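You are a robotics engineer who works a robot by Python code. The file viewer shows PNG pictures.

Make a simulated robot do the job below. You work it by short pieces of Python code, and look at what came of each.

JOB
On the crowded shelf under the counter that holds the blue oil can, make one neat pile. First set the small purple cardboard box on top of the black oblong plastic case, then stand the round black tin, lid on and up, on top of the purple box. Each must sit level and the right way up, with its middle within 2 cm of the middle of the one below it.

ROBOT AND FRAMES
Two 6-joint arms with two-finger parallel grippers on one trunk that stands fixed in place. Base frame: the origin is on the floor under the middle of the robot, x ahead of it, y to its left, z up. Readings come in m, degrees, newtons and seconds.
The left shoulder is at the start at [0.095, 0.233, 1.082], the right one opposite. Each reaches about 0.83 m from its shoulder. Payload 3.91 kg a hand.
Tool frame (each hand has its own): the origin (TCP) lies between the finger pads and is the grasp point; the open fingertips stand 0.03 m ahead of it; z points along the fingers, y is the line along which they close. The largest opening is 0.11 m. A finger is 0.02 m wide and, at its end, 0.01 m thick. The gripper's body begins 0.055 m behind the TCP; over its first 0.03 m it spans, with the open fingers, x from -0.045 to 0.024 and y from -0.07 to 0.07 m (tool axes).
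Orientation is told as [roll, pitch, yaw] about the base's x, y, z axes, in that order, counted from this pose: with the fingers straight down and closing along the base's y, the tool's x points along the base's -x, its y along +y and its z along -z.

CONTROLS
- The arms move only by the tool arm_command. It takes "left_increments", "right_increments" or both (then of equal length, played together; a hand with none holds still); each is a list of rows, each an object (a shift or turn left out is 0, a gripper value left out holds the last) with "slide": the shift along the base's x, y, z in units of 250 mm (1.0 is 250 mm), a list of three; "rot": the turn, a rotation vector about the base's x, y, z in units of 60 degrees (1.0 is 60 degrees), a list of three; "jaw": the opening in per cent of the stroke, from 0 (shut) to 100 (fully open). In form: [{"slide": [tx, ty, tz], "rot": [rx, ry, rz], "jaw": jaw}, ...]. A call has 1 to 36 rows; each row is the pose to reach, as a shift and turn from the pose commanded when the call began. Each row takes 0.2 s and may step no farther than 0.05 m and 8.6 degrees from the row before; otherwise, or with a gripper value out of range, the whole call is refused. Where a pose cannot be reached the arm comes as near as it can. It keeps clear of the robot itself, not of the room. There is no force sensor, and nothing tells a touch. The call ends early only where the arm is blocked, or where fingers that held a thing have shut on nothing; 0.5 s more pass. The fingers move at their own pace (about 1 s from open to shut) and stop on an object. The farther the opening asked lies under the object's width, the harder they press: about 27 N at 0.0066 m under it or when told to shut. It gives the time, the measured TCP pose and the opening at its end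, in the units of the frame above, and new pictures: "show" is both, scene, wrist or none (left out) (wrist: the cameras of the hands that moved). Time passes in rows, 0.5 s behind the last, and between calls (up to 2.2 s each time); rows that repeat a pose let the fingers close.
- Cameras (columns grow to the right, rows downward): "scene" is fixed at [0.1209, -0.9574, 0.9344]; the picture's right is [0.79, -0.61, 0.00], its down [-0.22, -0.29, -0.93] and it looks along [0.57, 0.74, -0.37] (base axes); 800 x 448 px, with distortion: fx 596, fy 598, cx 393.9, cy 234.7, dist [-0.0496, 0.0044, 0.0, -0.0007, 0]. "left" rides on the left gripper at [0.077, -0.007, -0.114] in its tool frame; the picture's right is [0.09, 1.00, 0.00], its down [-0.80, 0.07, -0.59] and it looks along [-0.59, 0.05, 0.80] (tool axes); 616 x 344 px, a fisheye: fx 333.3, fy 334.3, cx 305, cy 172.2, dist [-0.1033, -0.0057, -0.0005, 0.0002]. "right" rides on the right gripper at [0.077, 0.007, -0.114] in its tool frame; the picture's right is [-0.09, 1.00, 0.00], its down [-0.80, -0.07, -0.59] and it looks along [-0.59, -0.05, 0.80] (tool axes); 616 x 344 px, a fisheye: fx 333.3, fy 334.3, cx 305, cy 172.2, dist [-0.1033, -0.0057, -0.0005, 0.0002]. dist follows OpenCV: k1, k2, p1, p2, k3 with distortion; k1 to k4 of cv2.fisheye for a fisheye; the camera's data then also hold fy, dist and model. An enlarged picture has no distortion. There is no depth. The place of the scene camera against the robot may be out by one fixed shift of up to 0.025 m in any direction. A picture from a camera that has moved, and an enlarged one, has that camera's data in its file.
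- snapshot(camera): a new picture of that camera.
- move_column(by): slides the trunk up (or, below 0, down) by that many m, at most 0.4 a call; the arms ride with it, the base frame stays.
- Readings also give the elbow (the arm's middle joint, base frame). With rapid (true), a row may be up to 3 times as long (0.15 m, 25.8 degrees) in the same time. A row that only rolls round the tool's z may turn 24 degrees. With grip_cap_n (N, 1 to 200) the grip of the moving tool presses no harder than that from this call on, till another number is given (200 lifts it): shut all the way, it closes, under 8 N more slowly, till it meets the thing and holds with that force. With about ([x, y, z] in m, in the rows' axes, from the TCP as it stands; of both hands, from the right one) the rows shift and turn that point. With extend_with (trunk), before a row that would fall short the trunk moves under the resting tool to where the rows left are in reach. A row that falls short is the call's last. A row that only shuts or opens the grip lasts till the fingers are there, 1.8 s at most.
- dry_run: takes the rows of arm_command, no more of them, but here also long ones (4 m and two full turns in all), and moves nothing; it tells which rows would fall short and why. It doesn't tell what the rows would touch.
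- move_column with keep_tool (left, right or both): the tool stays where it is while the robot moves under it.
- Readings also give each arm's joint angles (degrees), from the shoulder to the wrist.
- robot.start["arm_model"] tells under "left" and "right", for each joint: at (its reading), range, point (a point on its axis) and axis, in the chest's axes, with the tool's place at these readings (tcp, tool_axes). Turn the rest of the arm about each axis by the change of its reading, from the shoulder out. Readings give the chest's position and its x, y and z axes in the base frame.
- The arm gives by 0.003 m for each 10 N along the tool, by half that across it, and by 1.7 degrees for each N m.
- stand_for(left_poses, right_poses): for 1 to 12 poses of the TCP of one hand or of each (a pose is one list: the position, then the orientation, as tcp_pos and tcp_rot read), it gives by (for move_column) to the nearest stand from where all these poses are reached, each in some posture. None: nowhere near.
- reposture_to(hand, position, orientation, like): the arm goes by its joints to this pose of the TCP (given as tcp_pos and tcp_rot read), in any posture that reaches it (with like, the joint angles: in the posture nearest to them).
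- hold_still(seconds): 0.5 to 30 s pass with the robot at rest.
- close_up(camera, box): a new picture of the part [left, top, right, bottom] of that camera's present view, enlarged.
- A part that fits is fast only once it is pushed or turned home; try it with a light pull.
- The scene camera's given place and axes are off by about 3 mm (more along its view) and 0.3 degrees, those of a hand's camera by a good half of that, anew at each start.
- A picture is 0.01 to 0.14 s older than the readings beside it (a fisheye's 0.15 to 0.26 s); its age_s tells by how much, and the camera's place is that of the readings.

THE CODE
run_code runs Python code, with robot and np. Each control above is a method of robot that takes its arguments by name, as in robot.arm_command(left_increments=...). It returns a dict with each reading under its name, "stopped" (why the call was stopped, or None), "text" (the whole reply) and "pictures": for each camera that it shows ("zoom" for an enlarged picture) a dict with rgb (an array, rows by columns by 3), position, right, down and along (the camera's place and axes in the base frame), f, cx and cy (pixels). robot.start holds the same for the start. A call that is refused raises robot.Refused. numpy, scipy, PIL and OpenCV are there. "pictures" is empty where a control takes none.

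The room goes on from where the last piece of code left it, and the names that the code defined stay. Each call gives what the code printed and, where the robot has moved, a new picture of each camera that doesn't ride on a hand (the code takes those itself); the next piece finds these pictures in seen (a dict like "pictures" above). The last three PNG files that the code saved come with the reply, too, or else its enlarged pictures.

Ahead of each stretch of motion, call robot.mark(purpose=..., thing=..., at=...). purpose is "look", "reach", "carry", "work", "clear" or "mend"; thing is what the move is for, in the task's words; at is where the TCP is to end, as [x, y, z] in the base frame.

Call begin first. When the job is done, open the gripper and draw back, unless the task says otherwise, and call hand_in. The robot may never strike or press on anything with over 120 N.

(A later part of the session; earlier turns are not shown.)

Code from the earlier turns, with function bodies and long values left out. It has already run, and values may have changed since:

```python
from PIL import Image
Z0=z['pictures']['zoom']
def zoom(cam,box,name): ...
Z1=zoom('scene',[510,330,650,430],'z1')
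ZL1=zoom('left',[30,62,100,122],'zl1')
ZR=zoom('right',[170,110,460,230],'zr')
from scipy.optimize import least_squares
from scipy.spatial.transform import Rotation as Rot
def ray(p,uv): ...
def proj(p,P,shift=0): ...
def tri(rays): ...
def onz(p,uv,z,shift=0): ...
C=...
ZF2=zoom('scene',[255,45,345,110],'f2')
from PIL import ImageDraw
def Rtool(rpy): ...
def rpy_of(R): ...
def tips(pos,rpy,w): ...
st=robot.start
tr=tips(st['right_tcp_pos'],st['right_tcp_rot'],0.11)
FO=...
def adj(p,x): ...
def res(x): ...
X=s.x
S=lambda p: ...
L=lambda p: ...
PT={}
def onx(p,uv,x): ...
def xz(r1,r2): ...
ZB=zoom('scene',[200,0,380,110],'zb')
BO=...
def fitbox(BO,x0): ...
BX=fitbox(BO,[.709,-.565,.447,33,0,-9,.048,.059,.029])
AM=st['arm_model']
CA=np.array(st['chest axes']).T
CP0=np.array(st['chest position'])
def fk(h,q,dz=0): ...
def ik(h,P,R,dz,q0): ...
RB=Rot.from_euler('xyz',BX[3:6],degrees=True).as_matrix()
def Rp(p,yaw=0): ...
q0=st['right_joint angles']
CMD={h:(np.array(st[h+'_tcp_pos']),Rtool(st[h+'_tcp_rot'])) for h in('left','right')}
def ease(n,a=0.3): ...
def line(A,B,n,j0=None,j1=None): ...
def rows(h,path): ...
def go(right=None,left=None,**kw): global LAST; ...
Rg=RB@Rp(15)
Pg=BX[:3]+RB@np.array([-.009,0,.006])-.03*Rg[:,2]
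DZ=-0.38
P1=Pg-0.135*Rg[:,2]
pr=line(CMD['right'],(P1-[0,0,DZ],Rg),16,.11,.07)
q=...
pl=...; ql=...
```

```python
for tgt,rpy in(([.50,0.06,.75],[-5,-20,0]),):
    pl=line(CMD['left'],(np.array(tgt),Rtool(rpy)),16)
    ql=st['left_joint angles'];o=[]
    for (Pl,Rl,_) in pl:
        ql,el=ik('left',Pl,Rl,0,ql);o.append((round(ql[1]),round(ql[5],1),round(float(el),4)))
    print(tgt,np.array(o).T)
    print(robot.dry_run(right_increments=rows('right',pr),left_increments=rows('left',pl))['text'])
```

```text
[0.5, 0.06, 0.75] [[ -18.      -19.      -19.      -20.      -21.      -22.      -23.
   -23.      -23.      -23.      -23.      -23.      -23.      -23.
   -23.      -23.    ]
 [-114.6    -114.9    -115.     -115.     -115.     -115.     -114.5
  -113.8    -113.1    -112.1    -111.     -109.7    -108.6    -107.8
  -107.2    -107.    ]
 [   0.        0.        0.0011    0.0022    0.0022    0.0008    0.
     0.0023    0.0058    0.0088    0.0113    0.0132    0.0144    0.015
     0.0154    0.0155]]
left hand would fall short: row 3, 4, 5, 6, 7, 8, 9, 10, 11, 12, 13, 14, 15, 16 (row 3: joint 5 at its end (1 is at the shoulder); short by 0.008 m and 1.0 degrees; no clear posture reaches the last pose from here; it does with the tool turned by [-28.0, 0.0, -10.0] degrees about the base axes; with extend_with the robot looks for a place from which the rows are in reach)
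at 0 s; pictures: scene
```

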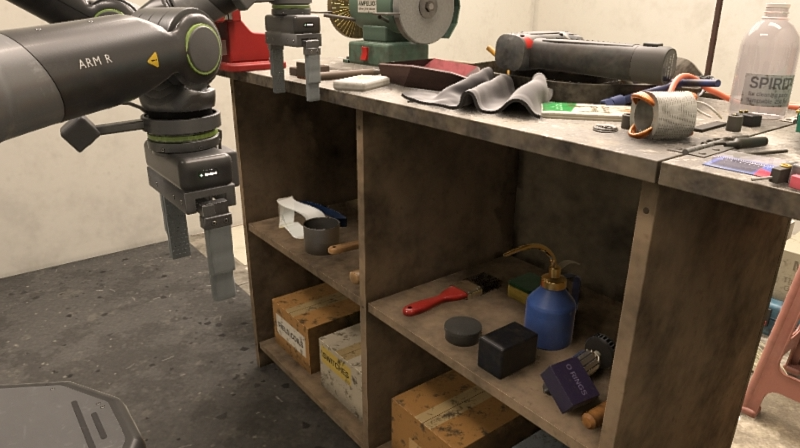

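```python
ql0=np.array(st['left_joint angles'])
ql1,e=ik('left',np.array([.50,.11,.73]),Rtool([-15,-18,0]),0,ql0);print(ql1,e)
off=CMD['left'][0]-fk('left',ql0)[0]
pl=[(fk('left',ql0+s*(ql1-ql0))[0]+off,fk('left',ql0+s*(ql1-ql0))[1],None) for s in ease(16)]
print(np.array([p[0] for p in pl]))
print(robot.dry_run(right_increments=rows('right',pr),left_increments=rows('left',pl))['text'])
```

```text
[  17.1681  -10.767     0.      109.5559    3.6469 -107.1549    4.9377] 3.658964664798945e-10
[[ 0.5978 -0.0322  0.8092]
 [ 0.5971 -0.029   0.8058]
 [ 0.5958 -0.0235  0.8001]
 [ 0.5934 -0.0154  0.7924]
 [ 0.5894 -0.0046  0.783 ]
 [ 0.584   0.0076  0.7734]
 [ 0.5774  0.0202  0.7644]
 [ 0.5695  0.0332  0.7562]
 [ 0.5605  0.0465  0.7487]
 [ 0.5502  0.06    0.7422]
 [ 0.5388  0.0735  0.7366]
 [ 0.5271  0.0861  0.7323]
 [ 0.5173  0.0958  0.7296]
 [ 0.5099  0.1026  0.7281]
 [ 0.5053  0.1067  0.7273]
 [ 0.5038  0.1081  0.7271]]
every row is in reach
at 0 s; pictures: scene
```

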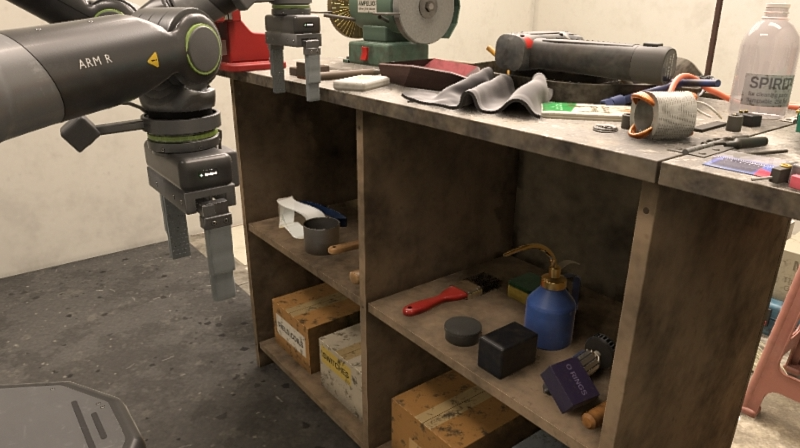

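```python
for uv in[(305,158),(35,181),(0,184)]: print(onz(S(ZF2),uv,.797))
for uv in[(380,285),(125,287),(165,293)]: print(onz(S(ZB),uv,.797))
for P,R,_ in pl[::2]:
    c=np.array([P+R@np.array([-.045,y,-.055]) for y in(-.07,.07)]+[P+R@np.array([-.01,y,.03]) for y in(-.065,.065)]);print(np.round(c,3).ravel())
_=zoom('left',[480,100,616,330],'red')
```

```text
[0.7286 0.2474 0.797 ]
[0.6319 0.2373 0.797 ]
[0.62  0.236 0.797]
[0.7083 0.2163 0.797 ]
[0.5966 0.288  0.797 ]
[0.6021 0.2486 0.797 ]
[ 0.643 -0.102  0.865  0.643  0.038  0.864  0.608 -0.097  0.78   0.608
  0.033  0.779]
[ 0.64  -0.091  0.859  0.64   0.049  0.853  0.606 -0.09   0.773  0.607
  0.04   0.768]
[ 0.631 -0.069  0.847  0.632  0.07   0.833  0.6   -0.072  0.76   0.602
  0.057  0.747]
[ 0.615 -0.04   0.834  0.618  0.098  0.811  0.589 -0.049  0.747  0.592
  0.079  0.725]
[ 0.594 -0.01   0.824  0.599  0.126  0.794  0.573 -0.023  0.735  0.578
  0.104  0.708]
[0.567 0.019 0.815 0.575 0.155 0.782 0.552 0.003 0.726 0.559 0.129 0.695]
[0.541 0.042 0.81  0.551 0.178 0.776 0.53  0.025 0.721 0.539 0.151 0.689]
[0.526 0.053 0.809 0.537 0.189 0.774 0.519 0.036 0.719 0.529 0.162 0.687]
red {'position': array([ 0.5218, -0.0388,  0.9251]), 'right': array([-0.0886,  0.9961,  0.0013]), 'down': array([0.8016, 0.0705, 0.5937]), 'along': array([ 0.5913,  0.0537, -0.8047]), 'f': 237.2, 'cx': 107.2, 'cy': 107.2, 'age_s': 0.234} (616, 616, 3)
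at 0 s; pictures: red.png
```

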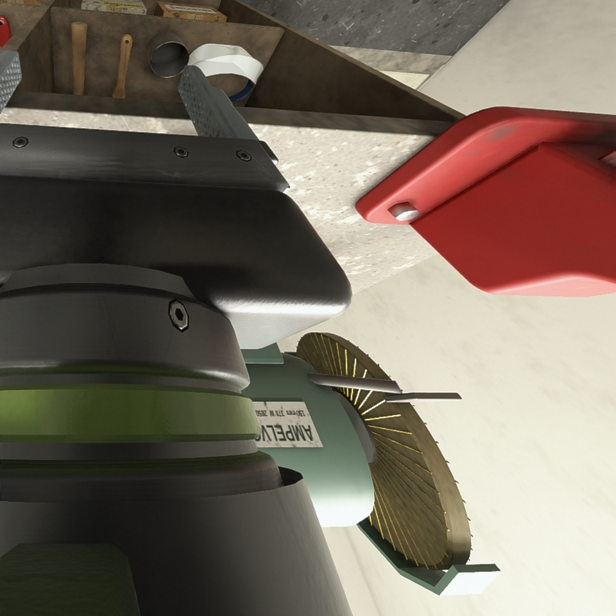

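```python
pl2=[(P+np.array([-.007,0,0])*np.sin(np.pi*s),R,None) for (P,R,_),s in zip(pl,ease(16))]
t=robot.dry_run(right_increments=rows('right',pr),left_increments=rows('left',pl2))['text'];print(t)
if 'every row' not in t: pl2=pl
robot.mark(purpose='reach',thing='small purple cardboard box',at=[float(v) for v in P1])
r=go(right=pr,left=pl2)
if not r['stopped'] and r['left_tcp_pos'][0]<.52 and r['right_tcp_pos'][0]<.55:
    r=LAST=robot.move_column(by=DZ);print(r['text'])
    for h in CMD: CMD[h]=(CMD[h][0]+[0,0,DZ],CMD[h][1])
def snap(c,name):
    p=robot.snapshot(camera=c)['pictures'][c];Image.fromarray(p['rgb']).save(name+'.png');return p
W1=snap('right','w1')
```

```text
left hand would fall short: row 12, 13, 14, 15, 16 (row 12: the arm would meet the robot's body; short by 0.004 m and 0.0 degrees; another posture of the arm reaches the last pose; with extend_with the robot looks for a place from which the rows are in reach)
time_s: 4.2
left_tcp_pos: [0.504, 0.1091, 0.729]
left_tcp_rot: [-15.2, -17.8, 0.2]
left_width: 0.1101
left_joint angles: [17.2, -10.5, 0.0, 109.7, 4.2, -107.2, 5.4]
left_elbow: [0.1968, 0.1655, 0.7507]
right_tcp_pos: [0.5399, -0.5677, 0.8683]
right_tcp_rot: [68.0, -53.1, -72.7]
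right_width: 0.0703
right_joint angles: [-9.4, 70.2, 0.0, 96.5, 33.8, -7.4, 71.2]
right_elbow: [0.0638, -0.5665, 0.9537]
left joints allow a turn about the tool's z of: [170.0, -160.0]
right joints allow a turn about the tool's z of: [100.0, -240.0]
trunk travel left (down, up): [-0.569, 0.371]
chest position: [0.0019, -0.0026, 1.0742]
chest axes: [[1.0, 0.0, -0.0029], [0.0, 1.0, 0.0023], [0.0029, -0.0023, 1.0]]
cmd [ 0.5388 -0.5659  0.8681] [ 68.5002 -53.1543 -72.9567]
time_s: 9.4
left_tcp_pos: [0.5026, 0.1098, 0.35]
left_tcp_rot: [-15.2, -17.8, 0.2]
left_width: 0.1101
left_joint angles: [17.3, -10.5, 0.0, 109.7, 4.2, -107.2, 5.4]
left_elbow: [0.1985, 0.1701, 0.3681]
right_tcp_pos: [0.5403, -0.5656, 0.4882]
right_tcp_rot: [68.0, -53.1, -72.7]
right_width: 0.0703
right_joint angles: [-9.1, 70.0, 0.0, 96.3, 35.4, -7.4, 69.4]
right_elbow: [0.0646, -0.566, 0.5727]
trunk travel left (down, up): [-0.189, 0.751]
chest position: [0.0013, -0.0021, 0.6937]
chest axes: [[1.0, 0.0, -0.0028], [0.0, 1.0, 0.0022], [0.0028, -0.0022, 1.0]]
at 9 s; pictures: scene, w1.png
```

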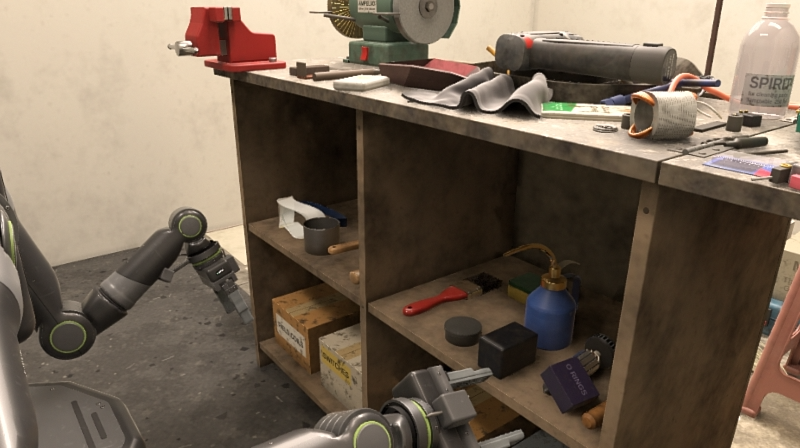

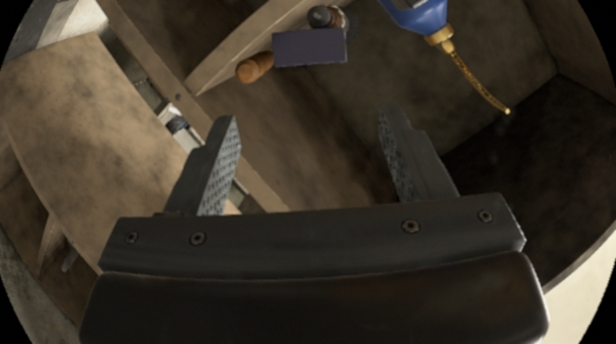

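```python
W1a=zoom('right',[225,0,365,100],'w1a')
W1b=zoom('right',[180,80,440,220],'w1b')
S1=zoom('scene',[440,345,620,448],'s1')
```

```text
w1a {'position': array([ 0.4151, -0.5158,  0.4562]), 'right': array([0.1503, 0.7656, 0.6256]), 'down': array([-0.4479, -0.5114,  0.7334]), 'along': array([ 0.8814, -0.3904,  0.266 ]), 'f': 1252.3, 'cx': 354.0, 'cy': 825.9, 'age_s': 0.206} (616, 616, 3)
w1b {'position': array([ 0.4151, -0.5158,  0.4562]), 'right': array([0.1503, 0.7656, 0.6256]), 'down': array([-0.4479, -0.5114,  0.7334]), 'along': array([ 0.8814, -0.3904,  0.266 ]), 'f': 707.1, 'cx': 293.9, 'cy': 362.3, 'age_s': 0.206} (616, 616, 3)
s1 {'position': array([ 0.1209, -0.9574,  0.9344]), 'right': array([ 0.7946, -0.6071,  0.    ]), 'down': array([-0.222 , -0.2906, -0.9307]), 'along': array([ 0.5651,  0.7396, -0.3657]), 'f': 2532.6, 'cx': -185.8, 'cy': -468.3, 'age_s': 0.078} (448, 800, 3)
at 9 s; pictures: w1a.png, w1b.png, s1.png
```

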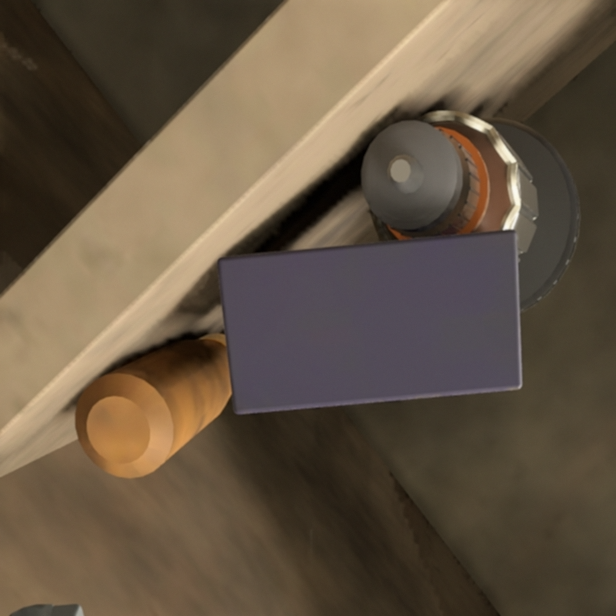

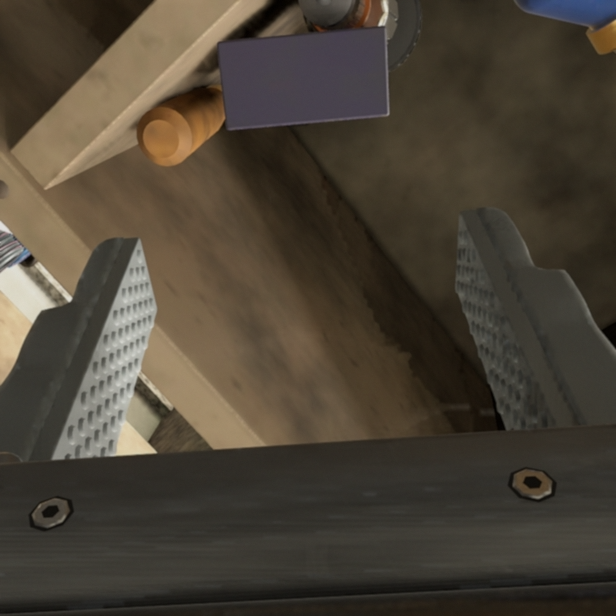

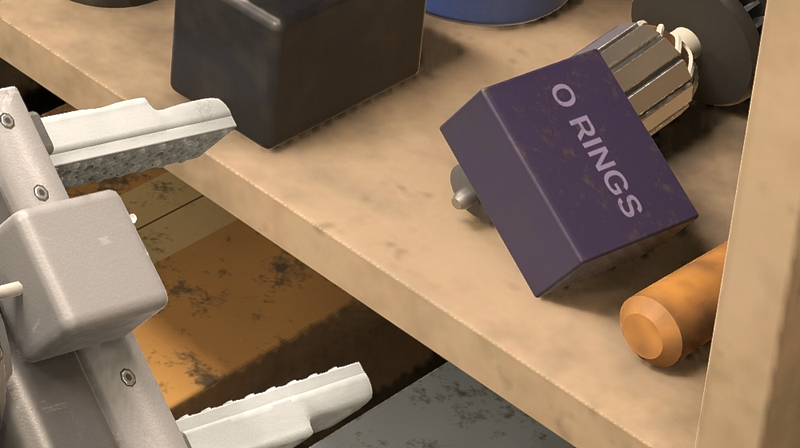

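```python
def corners(x,sg): return np.array([x[:3]+Rot.from_euler('xyz',x[3:6],degrees=True).as_matrix()@(np.array(s)*x[6:9]/2) for s in sg])
FS=[(-1,-1,-1),(-1,1,-1),(-1,1,1),(-1,-1,1)]
print(proj(W1a,corners(BX,FS)),'obs (218,258),(517,229),(523,388),(234,415)')
T1=tips(LAST['right_tcp_pos'],LAST['right_tcp_rot'],LAST['right_width'])
print(proj(W1b,T1[0]),proj(W1b,T1[1]),'obs (157,314),(140,237) ; (456,290),(460,210)')
print(proj(S(S1),T1[0]),proj(S(S1),T1[1]),'obs (358,361); (236,126)')
print(proj(ZR,tr[0]),proj(ZR,tr[1]),'obs (87,271),(66,207); (506,238),(514,170)')
print('handle',tri([ray(W1a,(118,429)),ray(S(Z1),(428,410)),ray(L(ZL1),(142,247))]))
print('spout',tri([ray(W1,(508,111)),ray(S(Z0),(364,61))]))
print('cap',tri([ray(W1,(449,49)),ray(S(Z0),(465,92))]))
```

```text
[[199.3695 245.63  ]
 [496.3902 217.2744]
 [502.4533 373.0923]
 [217.3612 398.3581]] obs (218,258),(517,229),(523,388),(234,415)
[[154.7126 302.0711]
 [136.3799 226.0839]
 [ 92.5149 229.7341]
 [113.8465 305.2407]] [[449.0486 279.2429]
 [452.8958 199.7454]
 [499.1125 195.8996]
 [491.9473 275.9157]] obs (157,314),(140,237) ; (456,290),(460,210)
[[356.047  351.0301]
 [311.5346 380.8457]
 [328.8609 415.0376]
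 [373.9924 385.6261]] [[236.5596 120.6782]
 [196.0627 152.9725]
 [180.4856 122.2324]
 [220.4555  89.6322]] obs (358,361); (236,126)
[[ 83.0024 270.5658]
 [ 61.1162 203.2367]
 [ 22.0837 206.3442]
 [ 46.6117 273.246 ]] [[498.9771 239.9284]
 [508.5958 167.6115]
 [550.9989 164.2357]
 [538.2788 237.0338]] obs (87,271),(66,207); (506,238),(514,170)
handle (array([ 0.6804, -0.6157,  0.4317]), [np.float64(0.0020967227585446213), np.float64(0.0018446513239873048), np.float64(0.000904447065964548)])
spout (array([ 0.6947, -0.4398,  0.601 ]), [np.float64(0.0015700378186231094), np.float64(0.0015700378186230405)])
cap (array([ 0.8111, -0.4421,  0.5459]), [np.float64(0.0027354447843534763), np.float64(0.0027354447843534135)])
at 9 s; pictures: none, as the robot has not moved
```

```python
def intool(p,pos,rpy):
    R=Rtool(rpy);return R.T@(p['position']-pos),R.T@p['right'],R.T@p['down'],R.T@p['along']
print(intool(W1,LAST['right_tcp_pos'],LAST['right_tcp_rot']))
print(intool(ZR,st['right_tcp_pos'],st['right_tcp_rot']))
print(intool(W1,CMD['right'][0],rpy_of(CMD['right'][1])))
Fa=zoom('right',[190,100,260,170],'fa');Fb=zoom('right',[360,95,430,165],'fb')
Sa=zoom('scene',[455,360,545,448],'sa')
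print(proj(Fa,T1[0]),proj(Fb,T1[1]),proj(S(Sa),T1[0]),proj(S(Sa),T1[1]))
```

```text
(array([ 0.0765,  0.0058, -0.1153]), array([-0.0882,  0.9962, -0.0022]), array([-0.7997, -0.0721, -0.5961]), array([-0.5939, -0.0509,  0.803 ]))
(array([ 0.0771,  0.0066, -0.1134]), array([-0.0869,  0.9962,  0.0023]), array([-0.8008, -0.0686, -0.595 ]), array([-0.5926, -0.0536,  0.8038]))
(array([ 0.076 ,  0.0069, -0.114 ]), array([-0.0881,  0.9962,  0.0032]), array([-0.8014, -0.069 , -0.5942]), array([-0.5916, -0.0549,  0.8044]))
fa {'position': array([ 0.4151, -0.5158,  0.4562]), 'right': array([0.1503, 0.7656, 0.6256]), 'down': array([-0.4479, -0.5114,  0.7334]), 'along': array([ 0.8814, -0.3904,  0.266 ]), 'f': 2297.9, 'cx': 893.0, 'cy': 583.5, 'age_s': 0.206} (616, 616, 3)
fb {'position': array([ 0.4151, -0.5158,  0.4562]), 'right': array([0.1503, 0.7656, 0.6256]), 'down': array([-0.4479, -0.5114,  0.7334]), 'along': array([ 0.8814, -0.3904,  0.266 ]), 'f': 2297.9, 'cx': -356.4, 'cy': 624.0, 'age_s': 0.206} (616, 616, 3)
sa {'position': array([ 0.1209, -0.9574,  0.9344]), 'right': array([ 0.7946, -0.6071,  0.    ]), 'down': array([-0.222 , -0.2906, -0.9307]), 'along': array([ 0.5651,  0.7396, -0.3657]), 'f': 2981.8, 'cx': -135.4, 'cy': -626.5, 'age_s': 0.078} (448, 800, 3)
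[[440.6754 387.7711]
 [381.0987 140.8315]
 [238.5484 152.6937]
 [307.8706 398.0713]] [[147.7944 354.0849]
 [160.2969  95.7379]
 [310.4899  83.2398]
 [287.2047 343.2725]] [[502.5528 338.1524]
 [450.1454 373.2563]
 [470.5448 413.5127]
 [523.6812 378.8845]] [[361.8723  66.9436]
 [314.1926 104.9659]
 [295.8526  68.7734]
 [342.9119  30.391 ]]
at 9 s; pictures: fa.png, fb.png, sa.png
```

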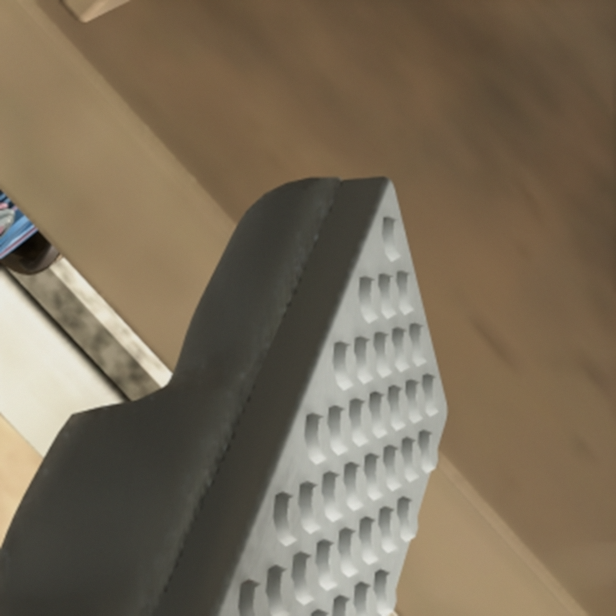

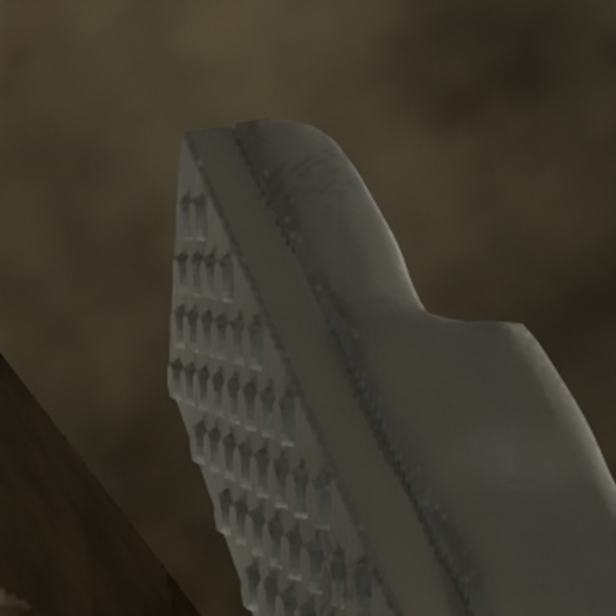

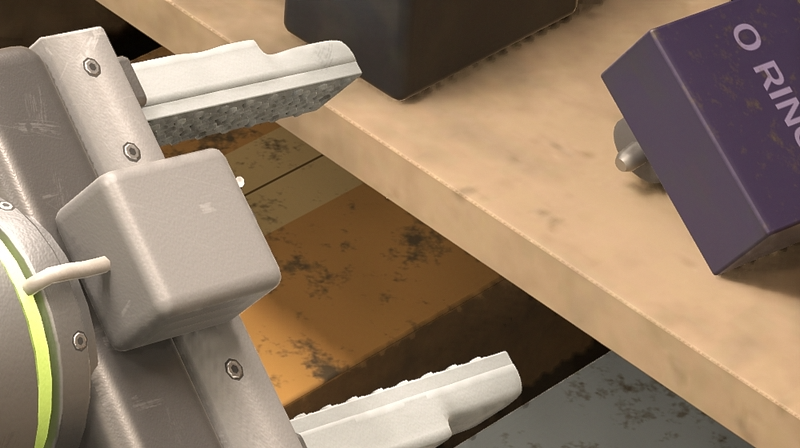

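```python
MP=np.array([.077,.007,-.114]);MA=np.array([[-.0872,.9962,0],[-.8015,-.0701,-.5939],[-.5916,-.0518,.8046]])
def handcam(p,P,R,m):
    q=dict(p);q['position']=P+R@(MP+m[:3]);Rm=Rot.from_rotvec(m[3:6]).as_matrix()
    for k,a in zip(('right','down','along'),MA):q[k]=R@Rm@a
    return q
def pose_from_cam(p):
    R=Rot.from_matrix(np.array([p['right'],p['down'],p['along']]).T@MA).as_matrix();return p['position']-R@MP,R
rd=lambda r:(np.array(r['right_tcp_pos']),Rtool(r['right_tcp_rot']))
STN=[dict(cmd=CMD['right'],reads=[rd(LAST),pose_from_cam(W1)],
  box=[(W1a,s,uv) for s,uv in zip(FS,[(218,258),(517,229),(523,388),(234,415)])],
  pts=[(W1a,'handle',(118,429)),(W1a,'shaft',(400,170))],
  scene=[(Sa,(-.01,-.0352,.03),(505,350)),(Sa,(-.01,.0352,.03),(362,72))])]
TIP=[(Fa,(-.01,-.0352,.03),(448,415)),(Fa,(.01,-.0352,.03),(391,174)),(Fb,(-.01,.0352,.03),(167,386)),(Fb,(.01,.0352,.03),(181,130)),
(ZR,(-.01,-.055,.03),(87,272)),(ZR,(.01,-.055,.03),(66,206)),(ZR,(-.01,.055,.03),(505,240)),(ZR,(.01,.055,.03),(514,169))]
C2={k:v for k,v in C.items() if not k.startswith('p_')};C2['handle']=(Z1,(428,410),ZL1,(142,247))
KN=list(C2)
BO0=[(Z1 if i<6 else ZL1,s,uv,i<6) for i,(p,s,uv) in enumerate(BO)]
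def bundle():
    n=len(STN);d=np.radians
    def un(x): return x[:6],x[6:12],x[12:18],x[18:27],x[27:30],x[30:33],x[33:33+6*n].reshape(n,6),dict(zip(KN,x[33+6*n:].reshape(-1,3)))
    def res(x):
        s,l,m,b,e1,e2,T,pt=un(x);r=[s[:3]/.015,s[3:]/d(.25),l[:3]/.002,l[3:]/d(.3),m[:3]/.0015,m[3:]/d(.17),e1/.001,e2/.001]
        for i,(Z,P,uv) in enumerate(FO): r.append((proj(adj(Z,s),P+(e1 if i<4 else e2))[0]-uv)/3)
        for k,(a,ua,c,uc) in C2.items(): r+=[(proj(adj(a,s),pt[k])[0]-ua)/2.5,(proj(adj(c,l),pt[k])[0]-uc)/2.5]
        for p,sg,uv,issc in BO0: r.append((proj(adj(p,s if issc else l),corners(b,[sg]))[0]-uv)/1.5)
        for p,t,uv in TIP: r.append((proj(handcam(p,np.zeros(3),np.eye(3),m),np.array(t))[0]-uv)/(p['f']*.003))
        for z,t in zip(STN,T):
            P=z['cmd'][0]+t[:3];R=Rot.from_rotvec(t[3:]).as_matrix()@z['cmd'][1]
            r+=[t[:3]/.0012,t[3:]/d(.4)]
            for Pr,Rr in z['reads']: r+=[(P-Pr)/.001,Rot.from_matrix(R@Rr.T).as_rotvec()/d(.25)]
            for p,sg,uv in z['box']: r.append((proj(handcam(p,P,R,m),corners(b,[sg]))[0]-uv)/2)
            for p,k,uv in z['pts']: r.append((proj(handcam(p,P,R,m),pt[k])[0]-uv)/3)
            for p,tp,uv in z['scene']: r.append((proj(adj(p,s),P+R@np.array(tp))[0]-uv)/2.5)
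        return np.concatenate(r)
    x0=np.r_[X,np.zeros(6),BX,np.zeros(6+6*n),np.concatenate([PT.get(k,[.68,-.616,.43]) for k in KN])]
    o=least_squares(res,x0,x_scale='jac');print('rms',np.sqrt(np.mean(o.fun**2)),np.abs(o.fun).max())
    s,l,m,b,e1,e2,T,pt=un(o.x)
    for nme,v in(('scene',s),('left',l),('mount',m),*[('T',t) for t in T]):print(nme,v[:3],np.degrees(v[3:]))
    print('box',b);print(pt);return s,l,m,b,T,pt
sS,sL,sM,BX2,TT,PT2=bundle()
```

```text
rms 0.3918415589597545 1.1799951000559001
scene [-0.0129 -0.0001 -0.0025] [-0.013  -0.0866  0.1884]
left [-0.0001  0.      0.0005] [ 0.0332  0.0097 -0.185 ]
mount [ 0.0002 -0.0016  0.0011] [0.1058 0.0061 0.0628]
T [ 0.0005 -0.0003  0.0001] [-0.009   0.2003 -0.1848]
box [ 0.7076 -0.5646  0.4491 33.7978  0.2711 -9.0796  0.0484  0.059   0.0292]
{'c_tf+': array([ 0.6715, -0.4261,  0.4705]), 'c_tf-': array([ 0.6707, -0.4729,  0.4703]), 'c_tb-': array([ 0.747 , -0.4731,  0.4708]), 'c_tb+': array([ 0.7476, -0.4266,  0.4707]), 'c_bf+': array([ 0.6703, -0.4266,  0.422 ]), 'c_bf-': array([ 0.6706, -0.4736,  0.4216]), 'tin': array([ 0.7081, -0.3533,  0.4433]), 'shaft': array([ 0.6879, -0.5394,  0.431 ]), 'handle': array([ 0.6794, -0.6155,  0.4318])}
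at 9 s; pictures: none, as the robot has not moved
```

```python
S=lambda p:adj(p,sS)
RB=Rot.from_euler('xyz',BX2[3:6],degrees=True).as_matrix()
Rg=RB@Rp(15)
def tcp_for(b,a,n): return BX2[:3]+RB@np.array([b,a,n])-.03*Rg[:,2]
P2=tcp_for(-.0242-.012,.0005,.008)
robot.mark(purpose='reach',thing='small purple cardboard box',at=[float(v) for v in tcp_for(-.010,0,.006)])
r=go(right=line(CMD['right'],(P2,Rg),9,.07,.064))
W2=snap('right','w2');W2a=zoom('right',[185,45,435,185],'w2a');S2=zoom('scene',[510,335,640,440],'s2')
```

```text
time_s: 12.3
left_tcp_pos: [0.5016, 0.1099, 0.3496]
left_tcp_rot: [-15.2, -17.8, 0.2]
left_width: 0.1101
left_joint angles: [17.2, -10.5, 0.0, 109.7, 4.1, -107.2, 5.3]
left_elbow: [0.1985, 0.1701, 0.3681]
right_tcp_pos: [0.6422, -0.5632, 0.4643]
right_tcp_rot: [68.5, -53.4, -72.9]
right_width: 0.0639
right_joint angles: [13.8, 52.5, 0.0, 76.9, 71.4, -18.8, 14.0]
right_elbow: [0.1705, -0.5067, 0.4942]
right joints allow a turn about the tool's z of: [160.0, -190.0]
trunk travel left (down, up): [-0.189, 0.751]
chest position: [0.0016, -0.002, 0.6937]
chest axes: [[1.0, 0.0, -0.0033], [0.0, 1.0, 0.002], [0.0033, -0.002, 1.0]]
cmd [ 0.642  -0.5625  0.4627] [ 68.4525 -53.2694 -73.0322]
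w2a {'position': array([ 0.5186, -0.5123,  0.4301]), 'right': array([0.1441, 0.7667, 0.6256]), 'down': array([-0.4504, -0.5121,  0.7313]), 'along': array([ 0.8811, -0.3871,  0.2715]), 'f': 712.2, 'cx': 293.5, 'cy': 450.3, 'age_s': 0.195} (616, 616, 3)
s2 {'position': array([ 0.1209, -0.9574,  0.9344]), 'right': array([ 0.7946, -0.6071,  0.    ]), 'down': array([-0.222 , -0.2906, -0.9307]), 'along': array([ 0.5651,  0.7396, -0.3657]), 'f': 2485.6, 'cx': -364.3, 'cy': -418.4, 'age_s': 0.1} (448, 800, 3)
at 12 s; pictures: scene, w2.png, w2a.png, s2.png
```

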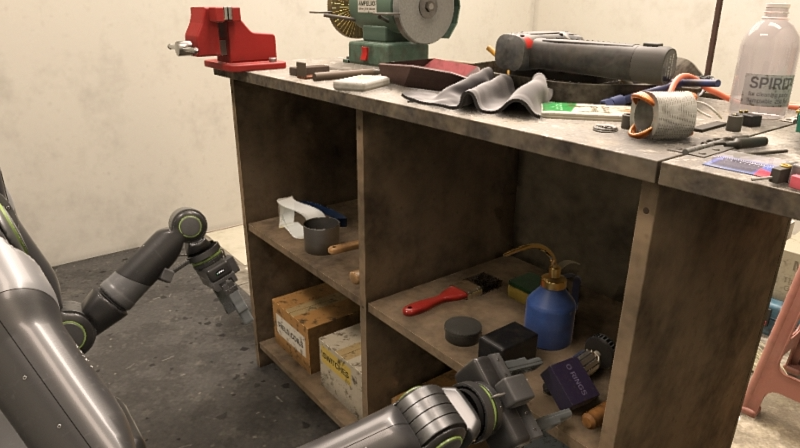

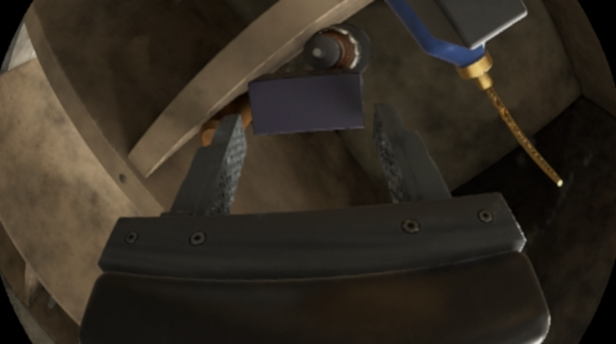

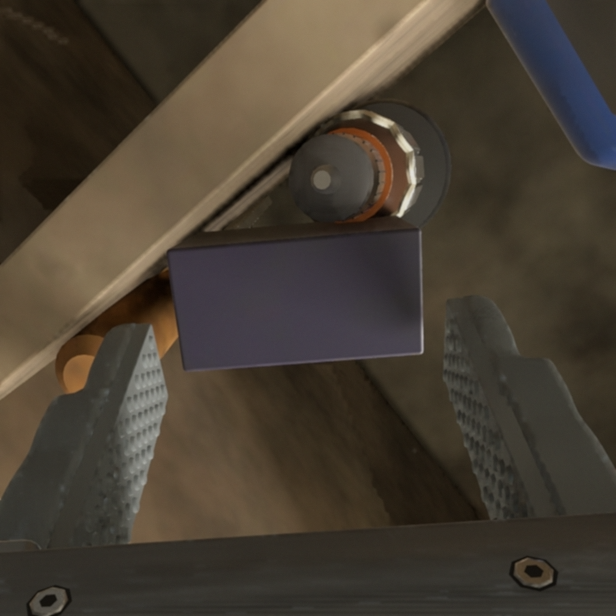

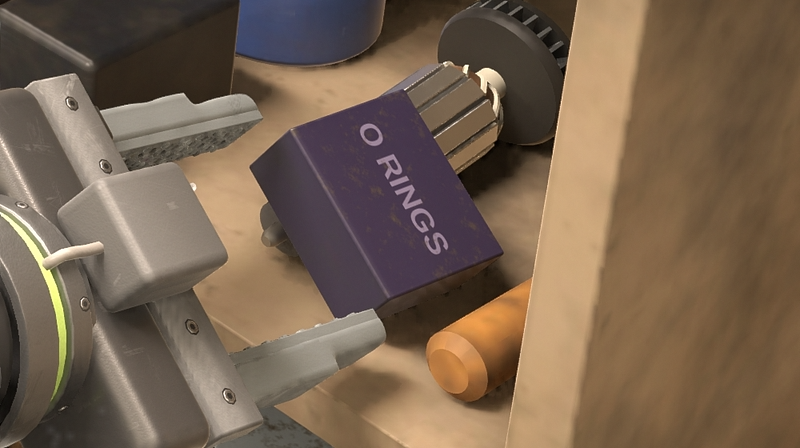

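```python
w=LAST['right_width']/2
STN.append(dict(cmd=CMD['right'],reads=[rd(LAST),pose_from_cam(W2)],
  box=[(W2a,s,uv) for s,uv in zip(FS,[(167,250),(421,227),(424,354),(184,371)])],
  pts=[(W2a,'shaft',(322,179))],
  scene=[(S2,(-.01,-w,.03),(372,307)),(S2,(-.01,w,.03),(264,117))]))
TIP+=[(W2a,(-.01,-w,.03),(168,400)),(W2a,(.01,-w,.03),(152,323)),(W2a,(-.01,w,.03),(442,378)),(W2a,(.01,w,.03),(446,299))]
sS,sL,sM,BX2,TT,PT2=bundle()
RB=Rot.from_euler('xyz',BX2[3:6],degrees=True).as_matrix()
Pt=CMD['right'][0]+TT[-1][:3];Rt=Rot.from_rotvec(TT[-1][3:]).as_matrix()@CMD['right'][1]
print((tips(Pt,rpy_of(Rt),2*w)-BX2[:3])@RB, BX2[6:]/2)
print('handle',(PT2['handle']-BX2[:3])@RB,'rot err',Rot.from_matrix(RB.T@Rt@Rp(15).T).as_rotvec(degrees=True))
```

```text
rms 0.4671093891948583 2.4886647588833966
scene [-0.0134 -0.0003 -0.0024] [-0.0396 -0.1555  0.1755]
left [0.0001 0.0001 0.0006] [ 0.0263 -0.0283 -0.1547]
mount [ 0.0002 -0.0017  0.0013] [0.0845 0.0142 0.0594]
T [ 0.0008 -0.0004  0.0002] [ 0.0032  0.1671 -0.1524]
T [-0.0002 -0.0003  0.0006] [-0.0419 -0.0829  0.1054]
box [ 0.7084 -0.5646  0.4492 33.81    0.2546 -9.0949  0.0484  0.0591  0.0293]
{'c_tf+': array([ 0.6723, -0.4262,  0.4706]), 'c_tf-': array([ 0.6715, -0.473 ,  0.4703]), 'c_tb-': array([ 0.7478, -0.4731,  0.4709]), 'c_tb+': array([ 0.7484, -0.4266,  0.4708]), 'c_bf+': array([ 0.6711, -0.4267,  0.422 ]), 'c_bf-': array([ 0.6714, -0.4737,  0.4216]), 'tin': array([ 0.7088, -0.3533,  0.4434]), 'shaft': array([ 0.6887, -0.5395,  0.4312]), 'handle': array([ 0.6802, -0.6156,  0.4318])}
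[[[-0.0345 -0.0314  0.0183]
  [-0.0397 -0.0315 -0.001 ]
  [-0.0396 -0.0415 -0.001 ]
  [-0.0345 -0.0414  0.0183]]

 [[-0.0346  0.0325  0.0183]
  [-0.0398  0.0324 -0.001 ]
  [-0.0398  0.0424 -0.001 ]
  [-0.0347  0.0425  0.0183]]] [0.0242 0.0295 0.0146]
handle [-0.0197 -0.0553  0.016 ] rot err [-0.041   0.0073  0.1402]
at 12 s; pictures: none, as the robot has not moved
```

```python
P3=CMD['right'][0]+RB@np.array([.028,.0006,-.0025])
P3b=P3+RB@np.array([0,-.0009,0])
robot.mark(purpose='reach',thing='small purple cardboard box',at=[float(v) for v in P3b])
r=go(right=line(CMD['right'],(P3,Rg),6)+[(P3b,Rg,.056),(P3b,Rg,0.)],grip_cap_n=16)
W3a=zoom('right',[185,45,435,185],'w3a');S3=zoom('scene',[510,335,640,440],'s3')
```

```text
time_s: 16.8
left_tcp_pos: [0.5017, 0.1099, 0.3496]
left_tcp_rot: [-15.2, -17.8, 0.2]
left_width: 0.1101
left_joint angles: [17.2, -10.5, 0.0, 109.7, 4.1, -107.2, 5.3]
left_elbow: [0.1985, 0.1701, 0.3681]
right_tcp_pos: [0.6688, -0.5669, 0.4614]
right_tcp_rot: [68.5, -53.2, -73.1]
right_width: 0.0002
right_joint angles: [19.4, 49.9, 0.0, 70.2, 75.3, -20.5, 6.2]
right_elbow: [0.1981, -0.4997, 0.4927]
right joints allow a turn about the tool's z of: [160.0, -180.0]
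trunk travel left (down, up): [-0.189, 0.751]
chest position: [0.0017, -0.002, 0.6937]
chest axes: [[1.0, 0.0, -0.0034], [0.0001, 1.0, 0.002], [0.0034, -0.002, 1.0]]
cmd [ 0.6698 -0.5658  0.4604] [ 68.4525 -53.2694 -73.0322]
w3a {'position': array([ 0.5451, -0.5143,  0.4275]), 'right': array([0.1491, 0.7654, 0.626 ]), 'down': array([-0.4505, -0.5109,  0.7321]), 'along': array([ 0.8803, -0.3911,  0.2686]), 'f': 712.2, 'cx': 293.5, 'cy': 450.3, 'age_s': 0.208} (616, 616, 3)
s3 {'position': array([ 0.1209, -0.9574,  0.9344]), 'right': array([ 0.7946, -0.6071,  0.    ]), 'down': array([-0.222 , -0.2906, -0.9307]), 'along': array([ 0.5651,  0.7396, -0.3657]), 'f': 2485.6, 'cx': -364.3, 'cy': -418.4, 'age_s': 0.08} (448, 800, 3)
at 17 s; pictures: scene, w3a.png, s3.png
```

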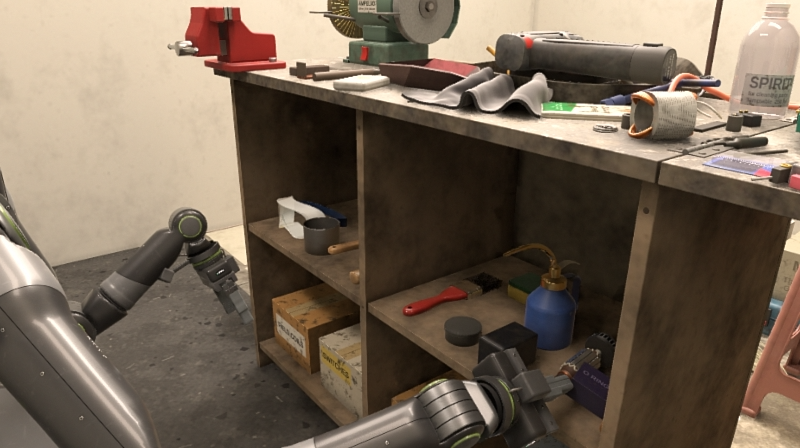

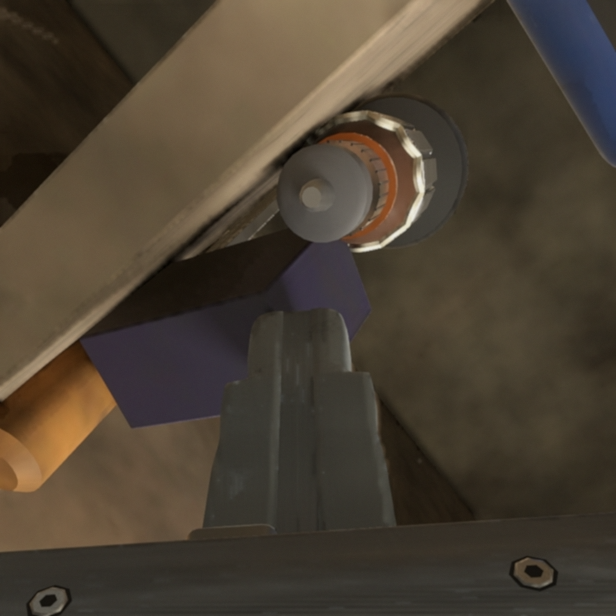

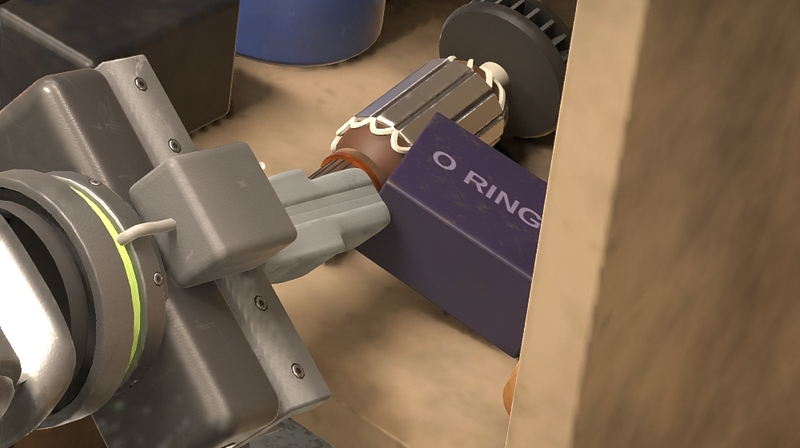

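```python
W3=snap('right','w3');W3b=zoom('right',[130,30,370,200],'w3b');S3b=zoom('scene',[555,335,635,425],'s3b')
```

```text
w3b {'position': array([ 0.5451, -0.5143,  0.4275]), 'right': array([0.1491, 0.7654, 0.626 ]), 'down': array([-0.4505, -0.5109,  0.7321]), 'along': array([ 0.8803, -0.3911,  0.2686]), 'f': 691.8, 'cx': 465.9, 'cy': 463.6, 'age_s': 0.208} (616, 616, 3)
s3b {'position': array([ 0.1209, -0.9574,  0.9344]), 'right': array([ 0.7946, -0.6071,  0.    ]), 'down': array([-0.222 , -0.2906, -0.9307]), 'along': array([ 0.5651,  0.7396, -0.3657]), 'f': 2908.5, 'cx': -592.3, 'cy': -490.4, 'age_s': 0.08} (448, 800, 3)
at 17 s; pictures: w3.png, w3b.png, s3b.png
```

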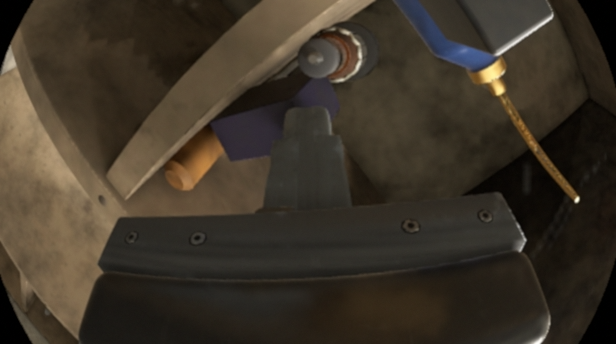

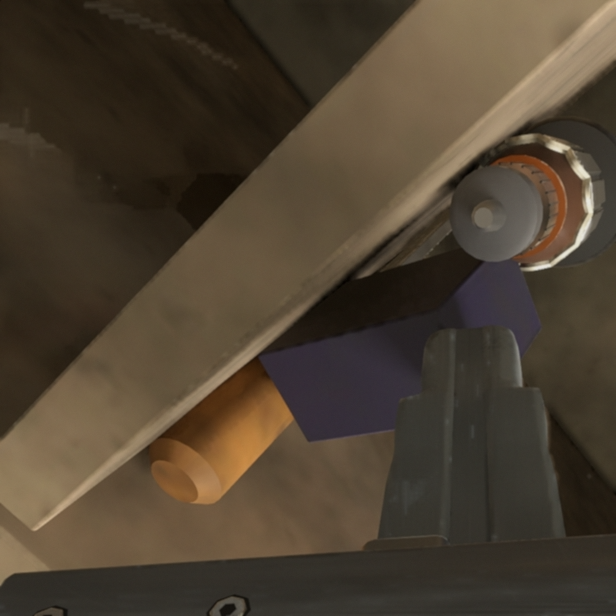

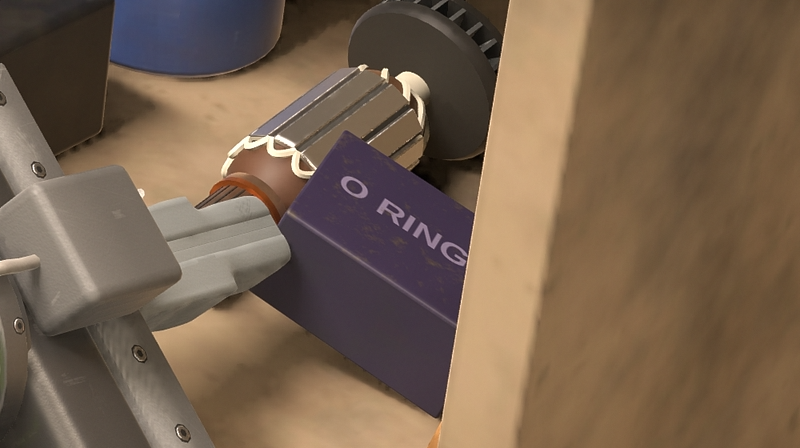

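```python
def truepose():
    rs=[CMD['right'],rd(LAST)]
    return (rs[0][0]+rs[1][0])/2,Rot.from_matrix([r[1] for r in rs]).mean().as_matrix()
Pt,Rt=truepose();H=lambda p:handcam(p,Pt,Rt,sM)
DIM=BX2[6:].copy()
def fitpose(obs,x0):
    def r(x): return np.concatenate([proj(p,corners(np.r_[x,DIM],[s]))[0]-uv for p,s,uv in obs])
    s=least_squares(r,x0,x_scale=[.01]*3+[5]*3);print(s.x,np.round(s.fun,1));return np.r_[s.x,DIM]
B3=fitpose([(S(S3b),(1,1,1),(345,129)),(S(S3b),(-1,1,1),(289,209)),(S(S3b),(-1,-1,-1),(438,418)),
(H(W3b),(-1,-1,-1),(257,355)),(H(W3b),(-1,-1,1),(308,442)),(H(W3b),(-1,1,-1),(437,311)),(H(W3b),(1,1,1),(541,323))],[.72,-.59,.44,15,0,10])
import itertools
SG=list(itertools.product((-1,1),repeat=3))
for s,c in zip(SG,corners(B3,SG)):print(s,c)
def drawbox(p,b,name):
    im=Image.fromarray(p['rgb']);d=ImageDraw.Draw(im);q=proj(p,corners(b,SG))
    for i in range(8):
        for j in range(i):
            if sum(a!=c for a,c in zip(SG[i],SG[j]))==1:d.line([tuple(q[i]),tuple(q[j])],fill='lime')
    im.save(name+'.png')
drawbox(S(S3b),B3,'a');drawbox(H(W3b),B3,'b')
print('handle',onx(H(W3b),(175,481),.68),onx(H(W3b),(175,481),.685),onz(S(S3),(503,395),.432),onz(S(S2),(427,358),.432))
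print('shaft',onx(H(W3b),(483,215),.6887))
```

```text
[ 0.7315 -0.5876  0.4428 19.1495  1.8271 18.5686] [ 0.8  4.9  1.5  3.   0.3  1.4  0.7  0.1  2.8  0.3  3.  -0.4  3.   1.6]
(-1, -1, -1) [ 0.7152 -0.6174  0.4201]
(-1, -1, 1) [ 0.7191 -0.6262  0.4477]
(-1, 1, -1) [ 0.698  -0.5643  0.4394]
(-1, 1, 1) [ 0.7019 -0.5731  0.4671]
(1, -1, -1) [ 0.7611 -0.602   0.4185]
(1, -1, 1) [ 0.7649 -0.6108  0.4462]
(1, 1, -1) [ 0.7439 -0.5489  0.4379]
(1, 1, 1) [ 0.7478 -0.5577  0.4655]
handle [ 0.68   -0.6367  0.4305] [ 0.685  -0.6412  0.4307] [ 0.6836 -0.6327  0.432 ] [ 0.6796 -0.6084  0.432 ]
shaft [ 0.6887 -0.5423  0.4293]
at 17 s; pictures: a.png, b.png
```

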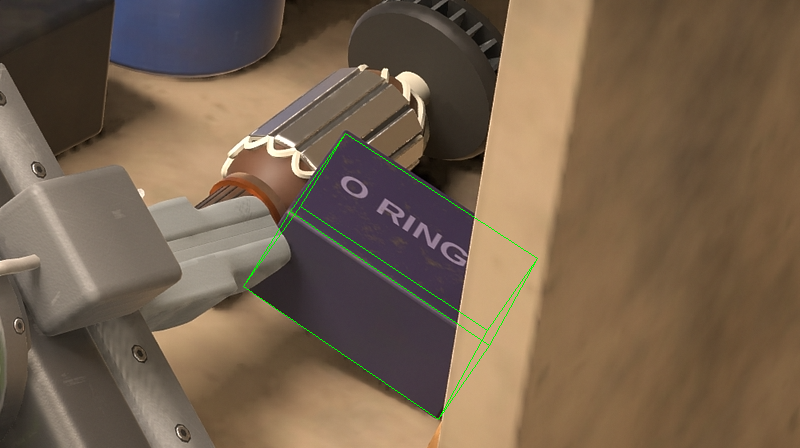

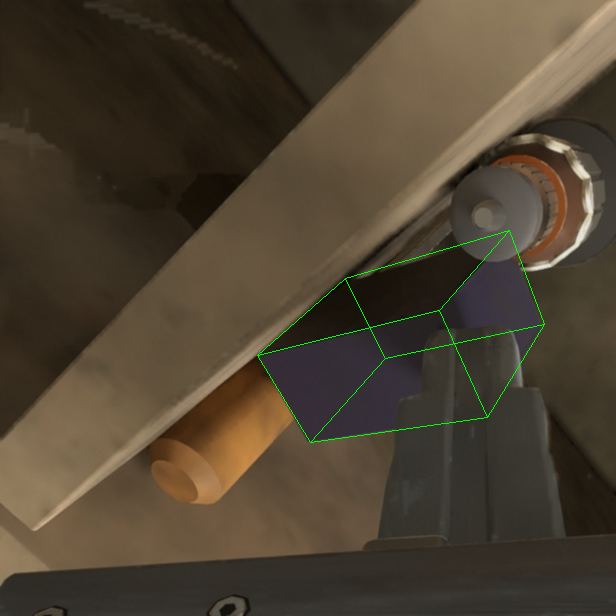

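```python
def draw_tool(p,P,R,boxes,name):
    im=Image.fromarray(p['rgb']);d=ImageDraw.Draw(im)
    for lo,hi in boxes:
        c=np.array([P+R@np.array([(lo,hi)[s>0][k] for k,s in enumerate(sg)]) for sg in SG]);q=proj(p,c)
        for i in range(8):
            for j in range(i):
                if sum(a!=c for a,c in zip(SG[i],SG[j]))==1:d.line([tuple(q[i]),tuple(q[j])],fill='lime')
    im.save(name+'.png')
BODY=[((-.015,-.06,-.072),(.015,.06,-.055)),((-.018,-.06,-.094),(.018,.06,-.072)),((-.045,-.017,-.088),(-.015,.017,-.055)),((-.036,-.036,-.15),(.036,.036,-.094))]
draw_tool(S(ZB),np.array(st['left_tcp_pos']),Rtool(st['left_tcp_rot']),BODY,'a')
draw_tool(S(S3),Pt,Rt,BODY,'b')
print('shelf/wall corner',tri([ray(H(W3b),(36,530)),ray(adj(ZL1,sL),(54,181))]))
P1t=STN[0]['cmd'];print(tri([ray(handcam(W1b,*P1t,sM),(46,189)),ray(adj(ZL1,sL),(54,181))]))
print('spout',tri([ray(H(W3),(577,200)),ray(S(Z0),(364,61)),ray(adj(ZL1,sL),(207,440))]))
S3c=zoom('scene',[300,330,600,448],'c')
```

```text
shelf/wall corner (array([ 0.6559, -0.6523,  0.4197]), [np.float64(0.0008110929691164666), np.float64(0.0008110929691166379)])
(array([ 0.6553, -0.6521,  0.4204]), [np.float64(0.00014553480260428323), np.float64(0.00014553480260438509)])
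spout (array([ 0.6975, -0.4403,  0.5997]), [np.float64(0.0019171734486299271), np.float64(0.001626504165707163), np.float64(0.0009622554488740639)])
c {'position': array([ 0.1209, -0.9574,  0.9344]), 'right': array([ 0.7946, -0.6071,  0.    ]), 'down': array([-0.222 , -0.2906, -0.9307]), 'along': array([ 0.5651,  0.7396, -0.3657]), 'f': 1571.8, 'cx': 249.1, 'cy': -185.6, 'age_s': 0.08} (448, 800, 3)
at 17 s; pictures: a.png, b.png, c.png
```

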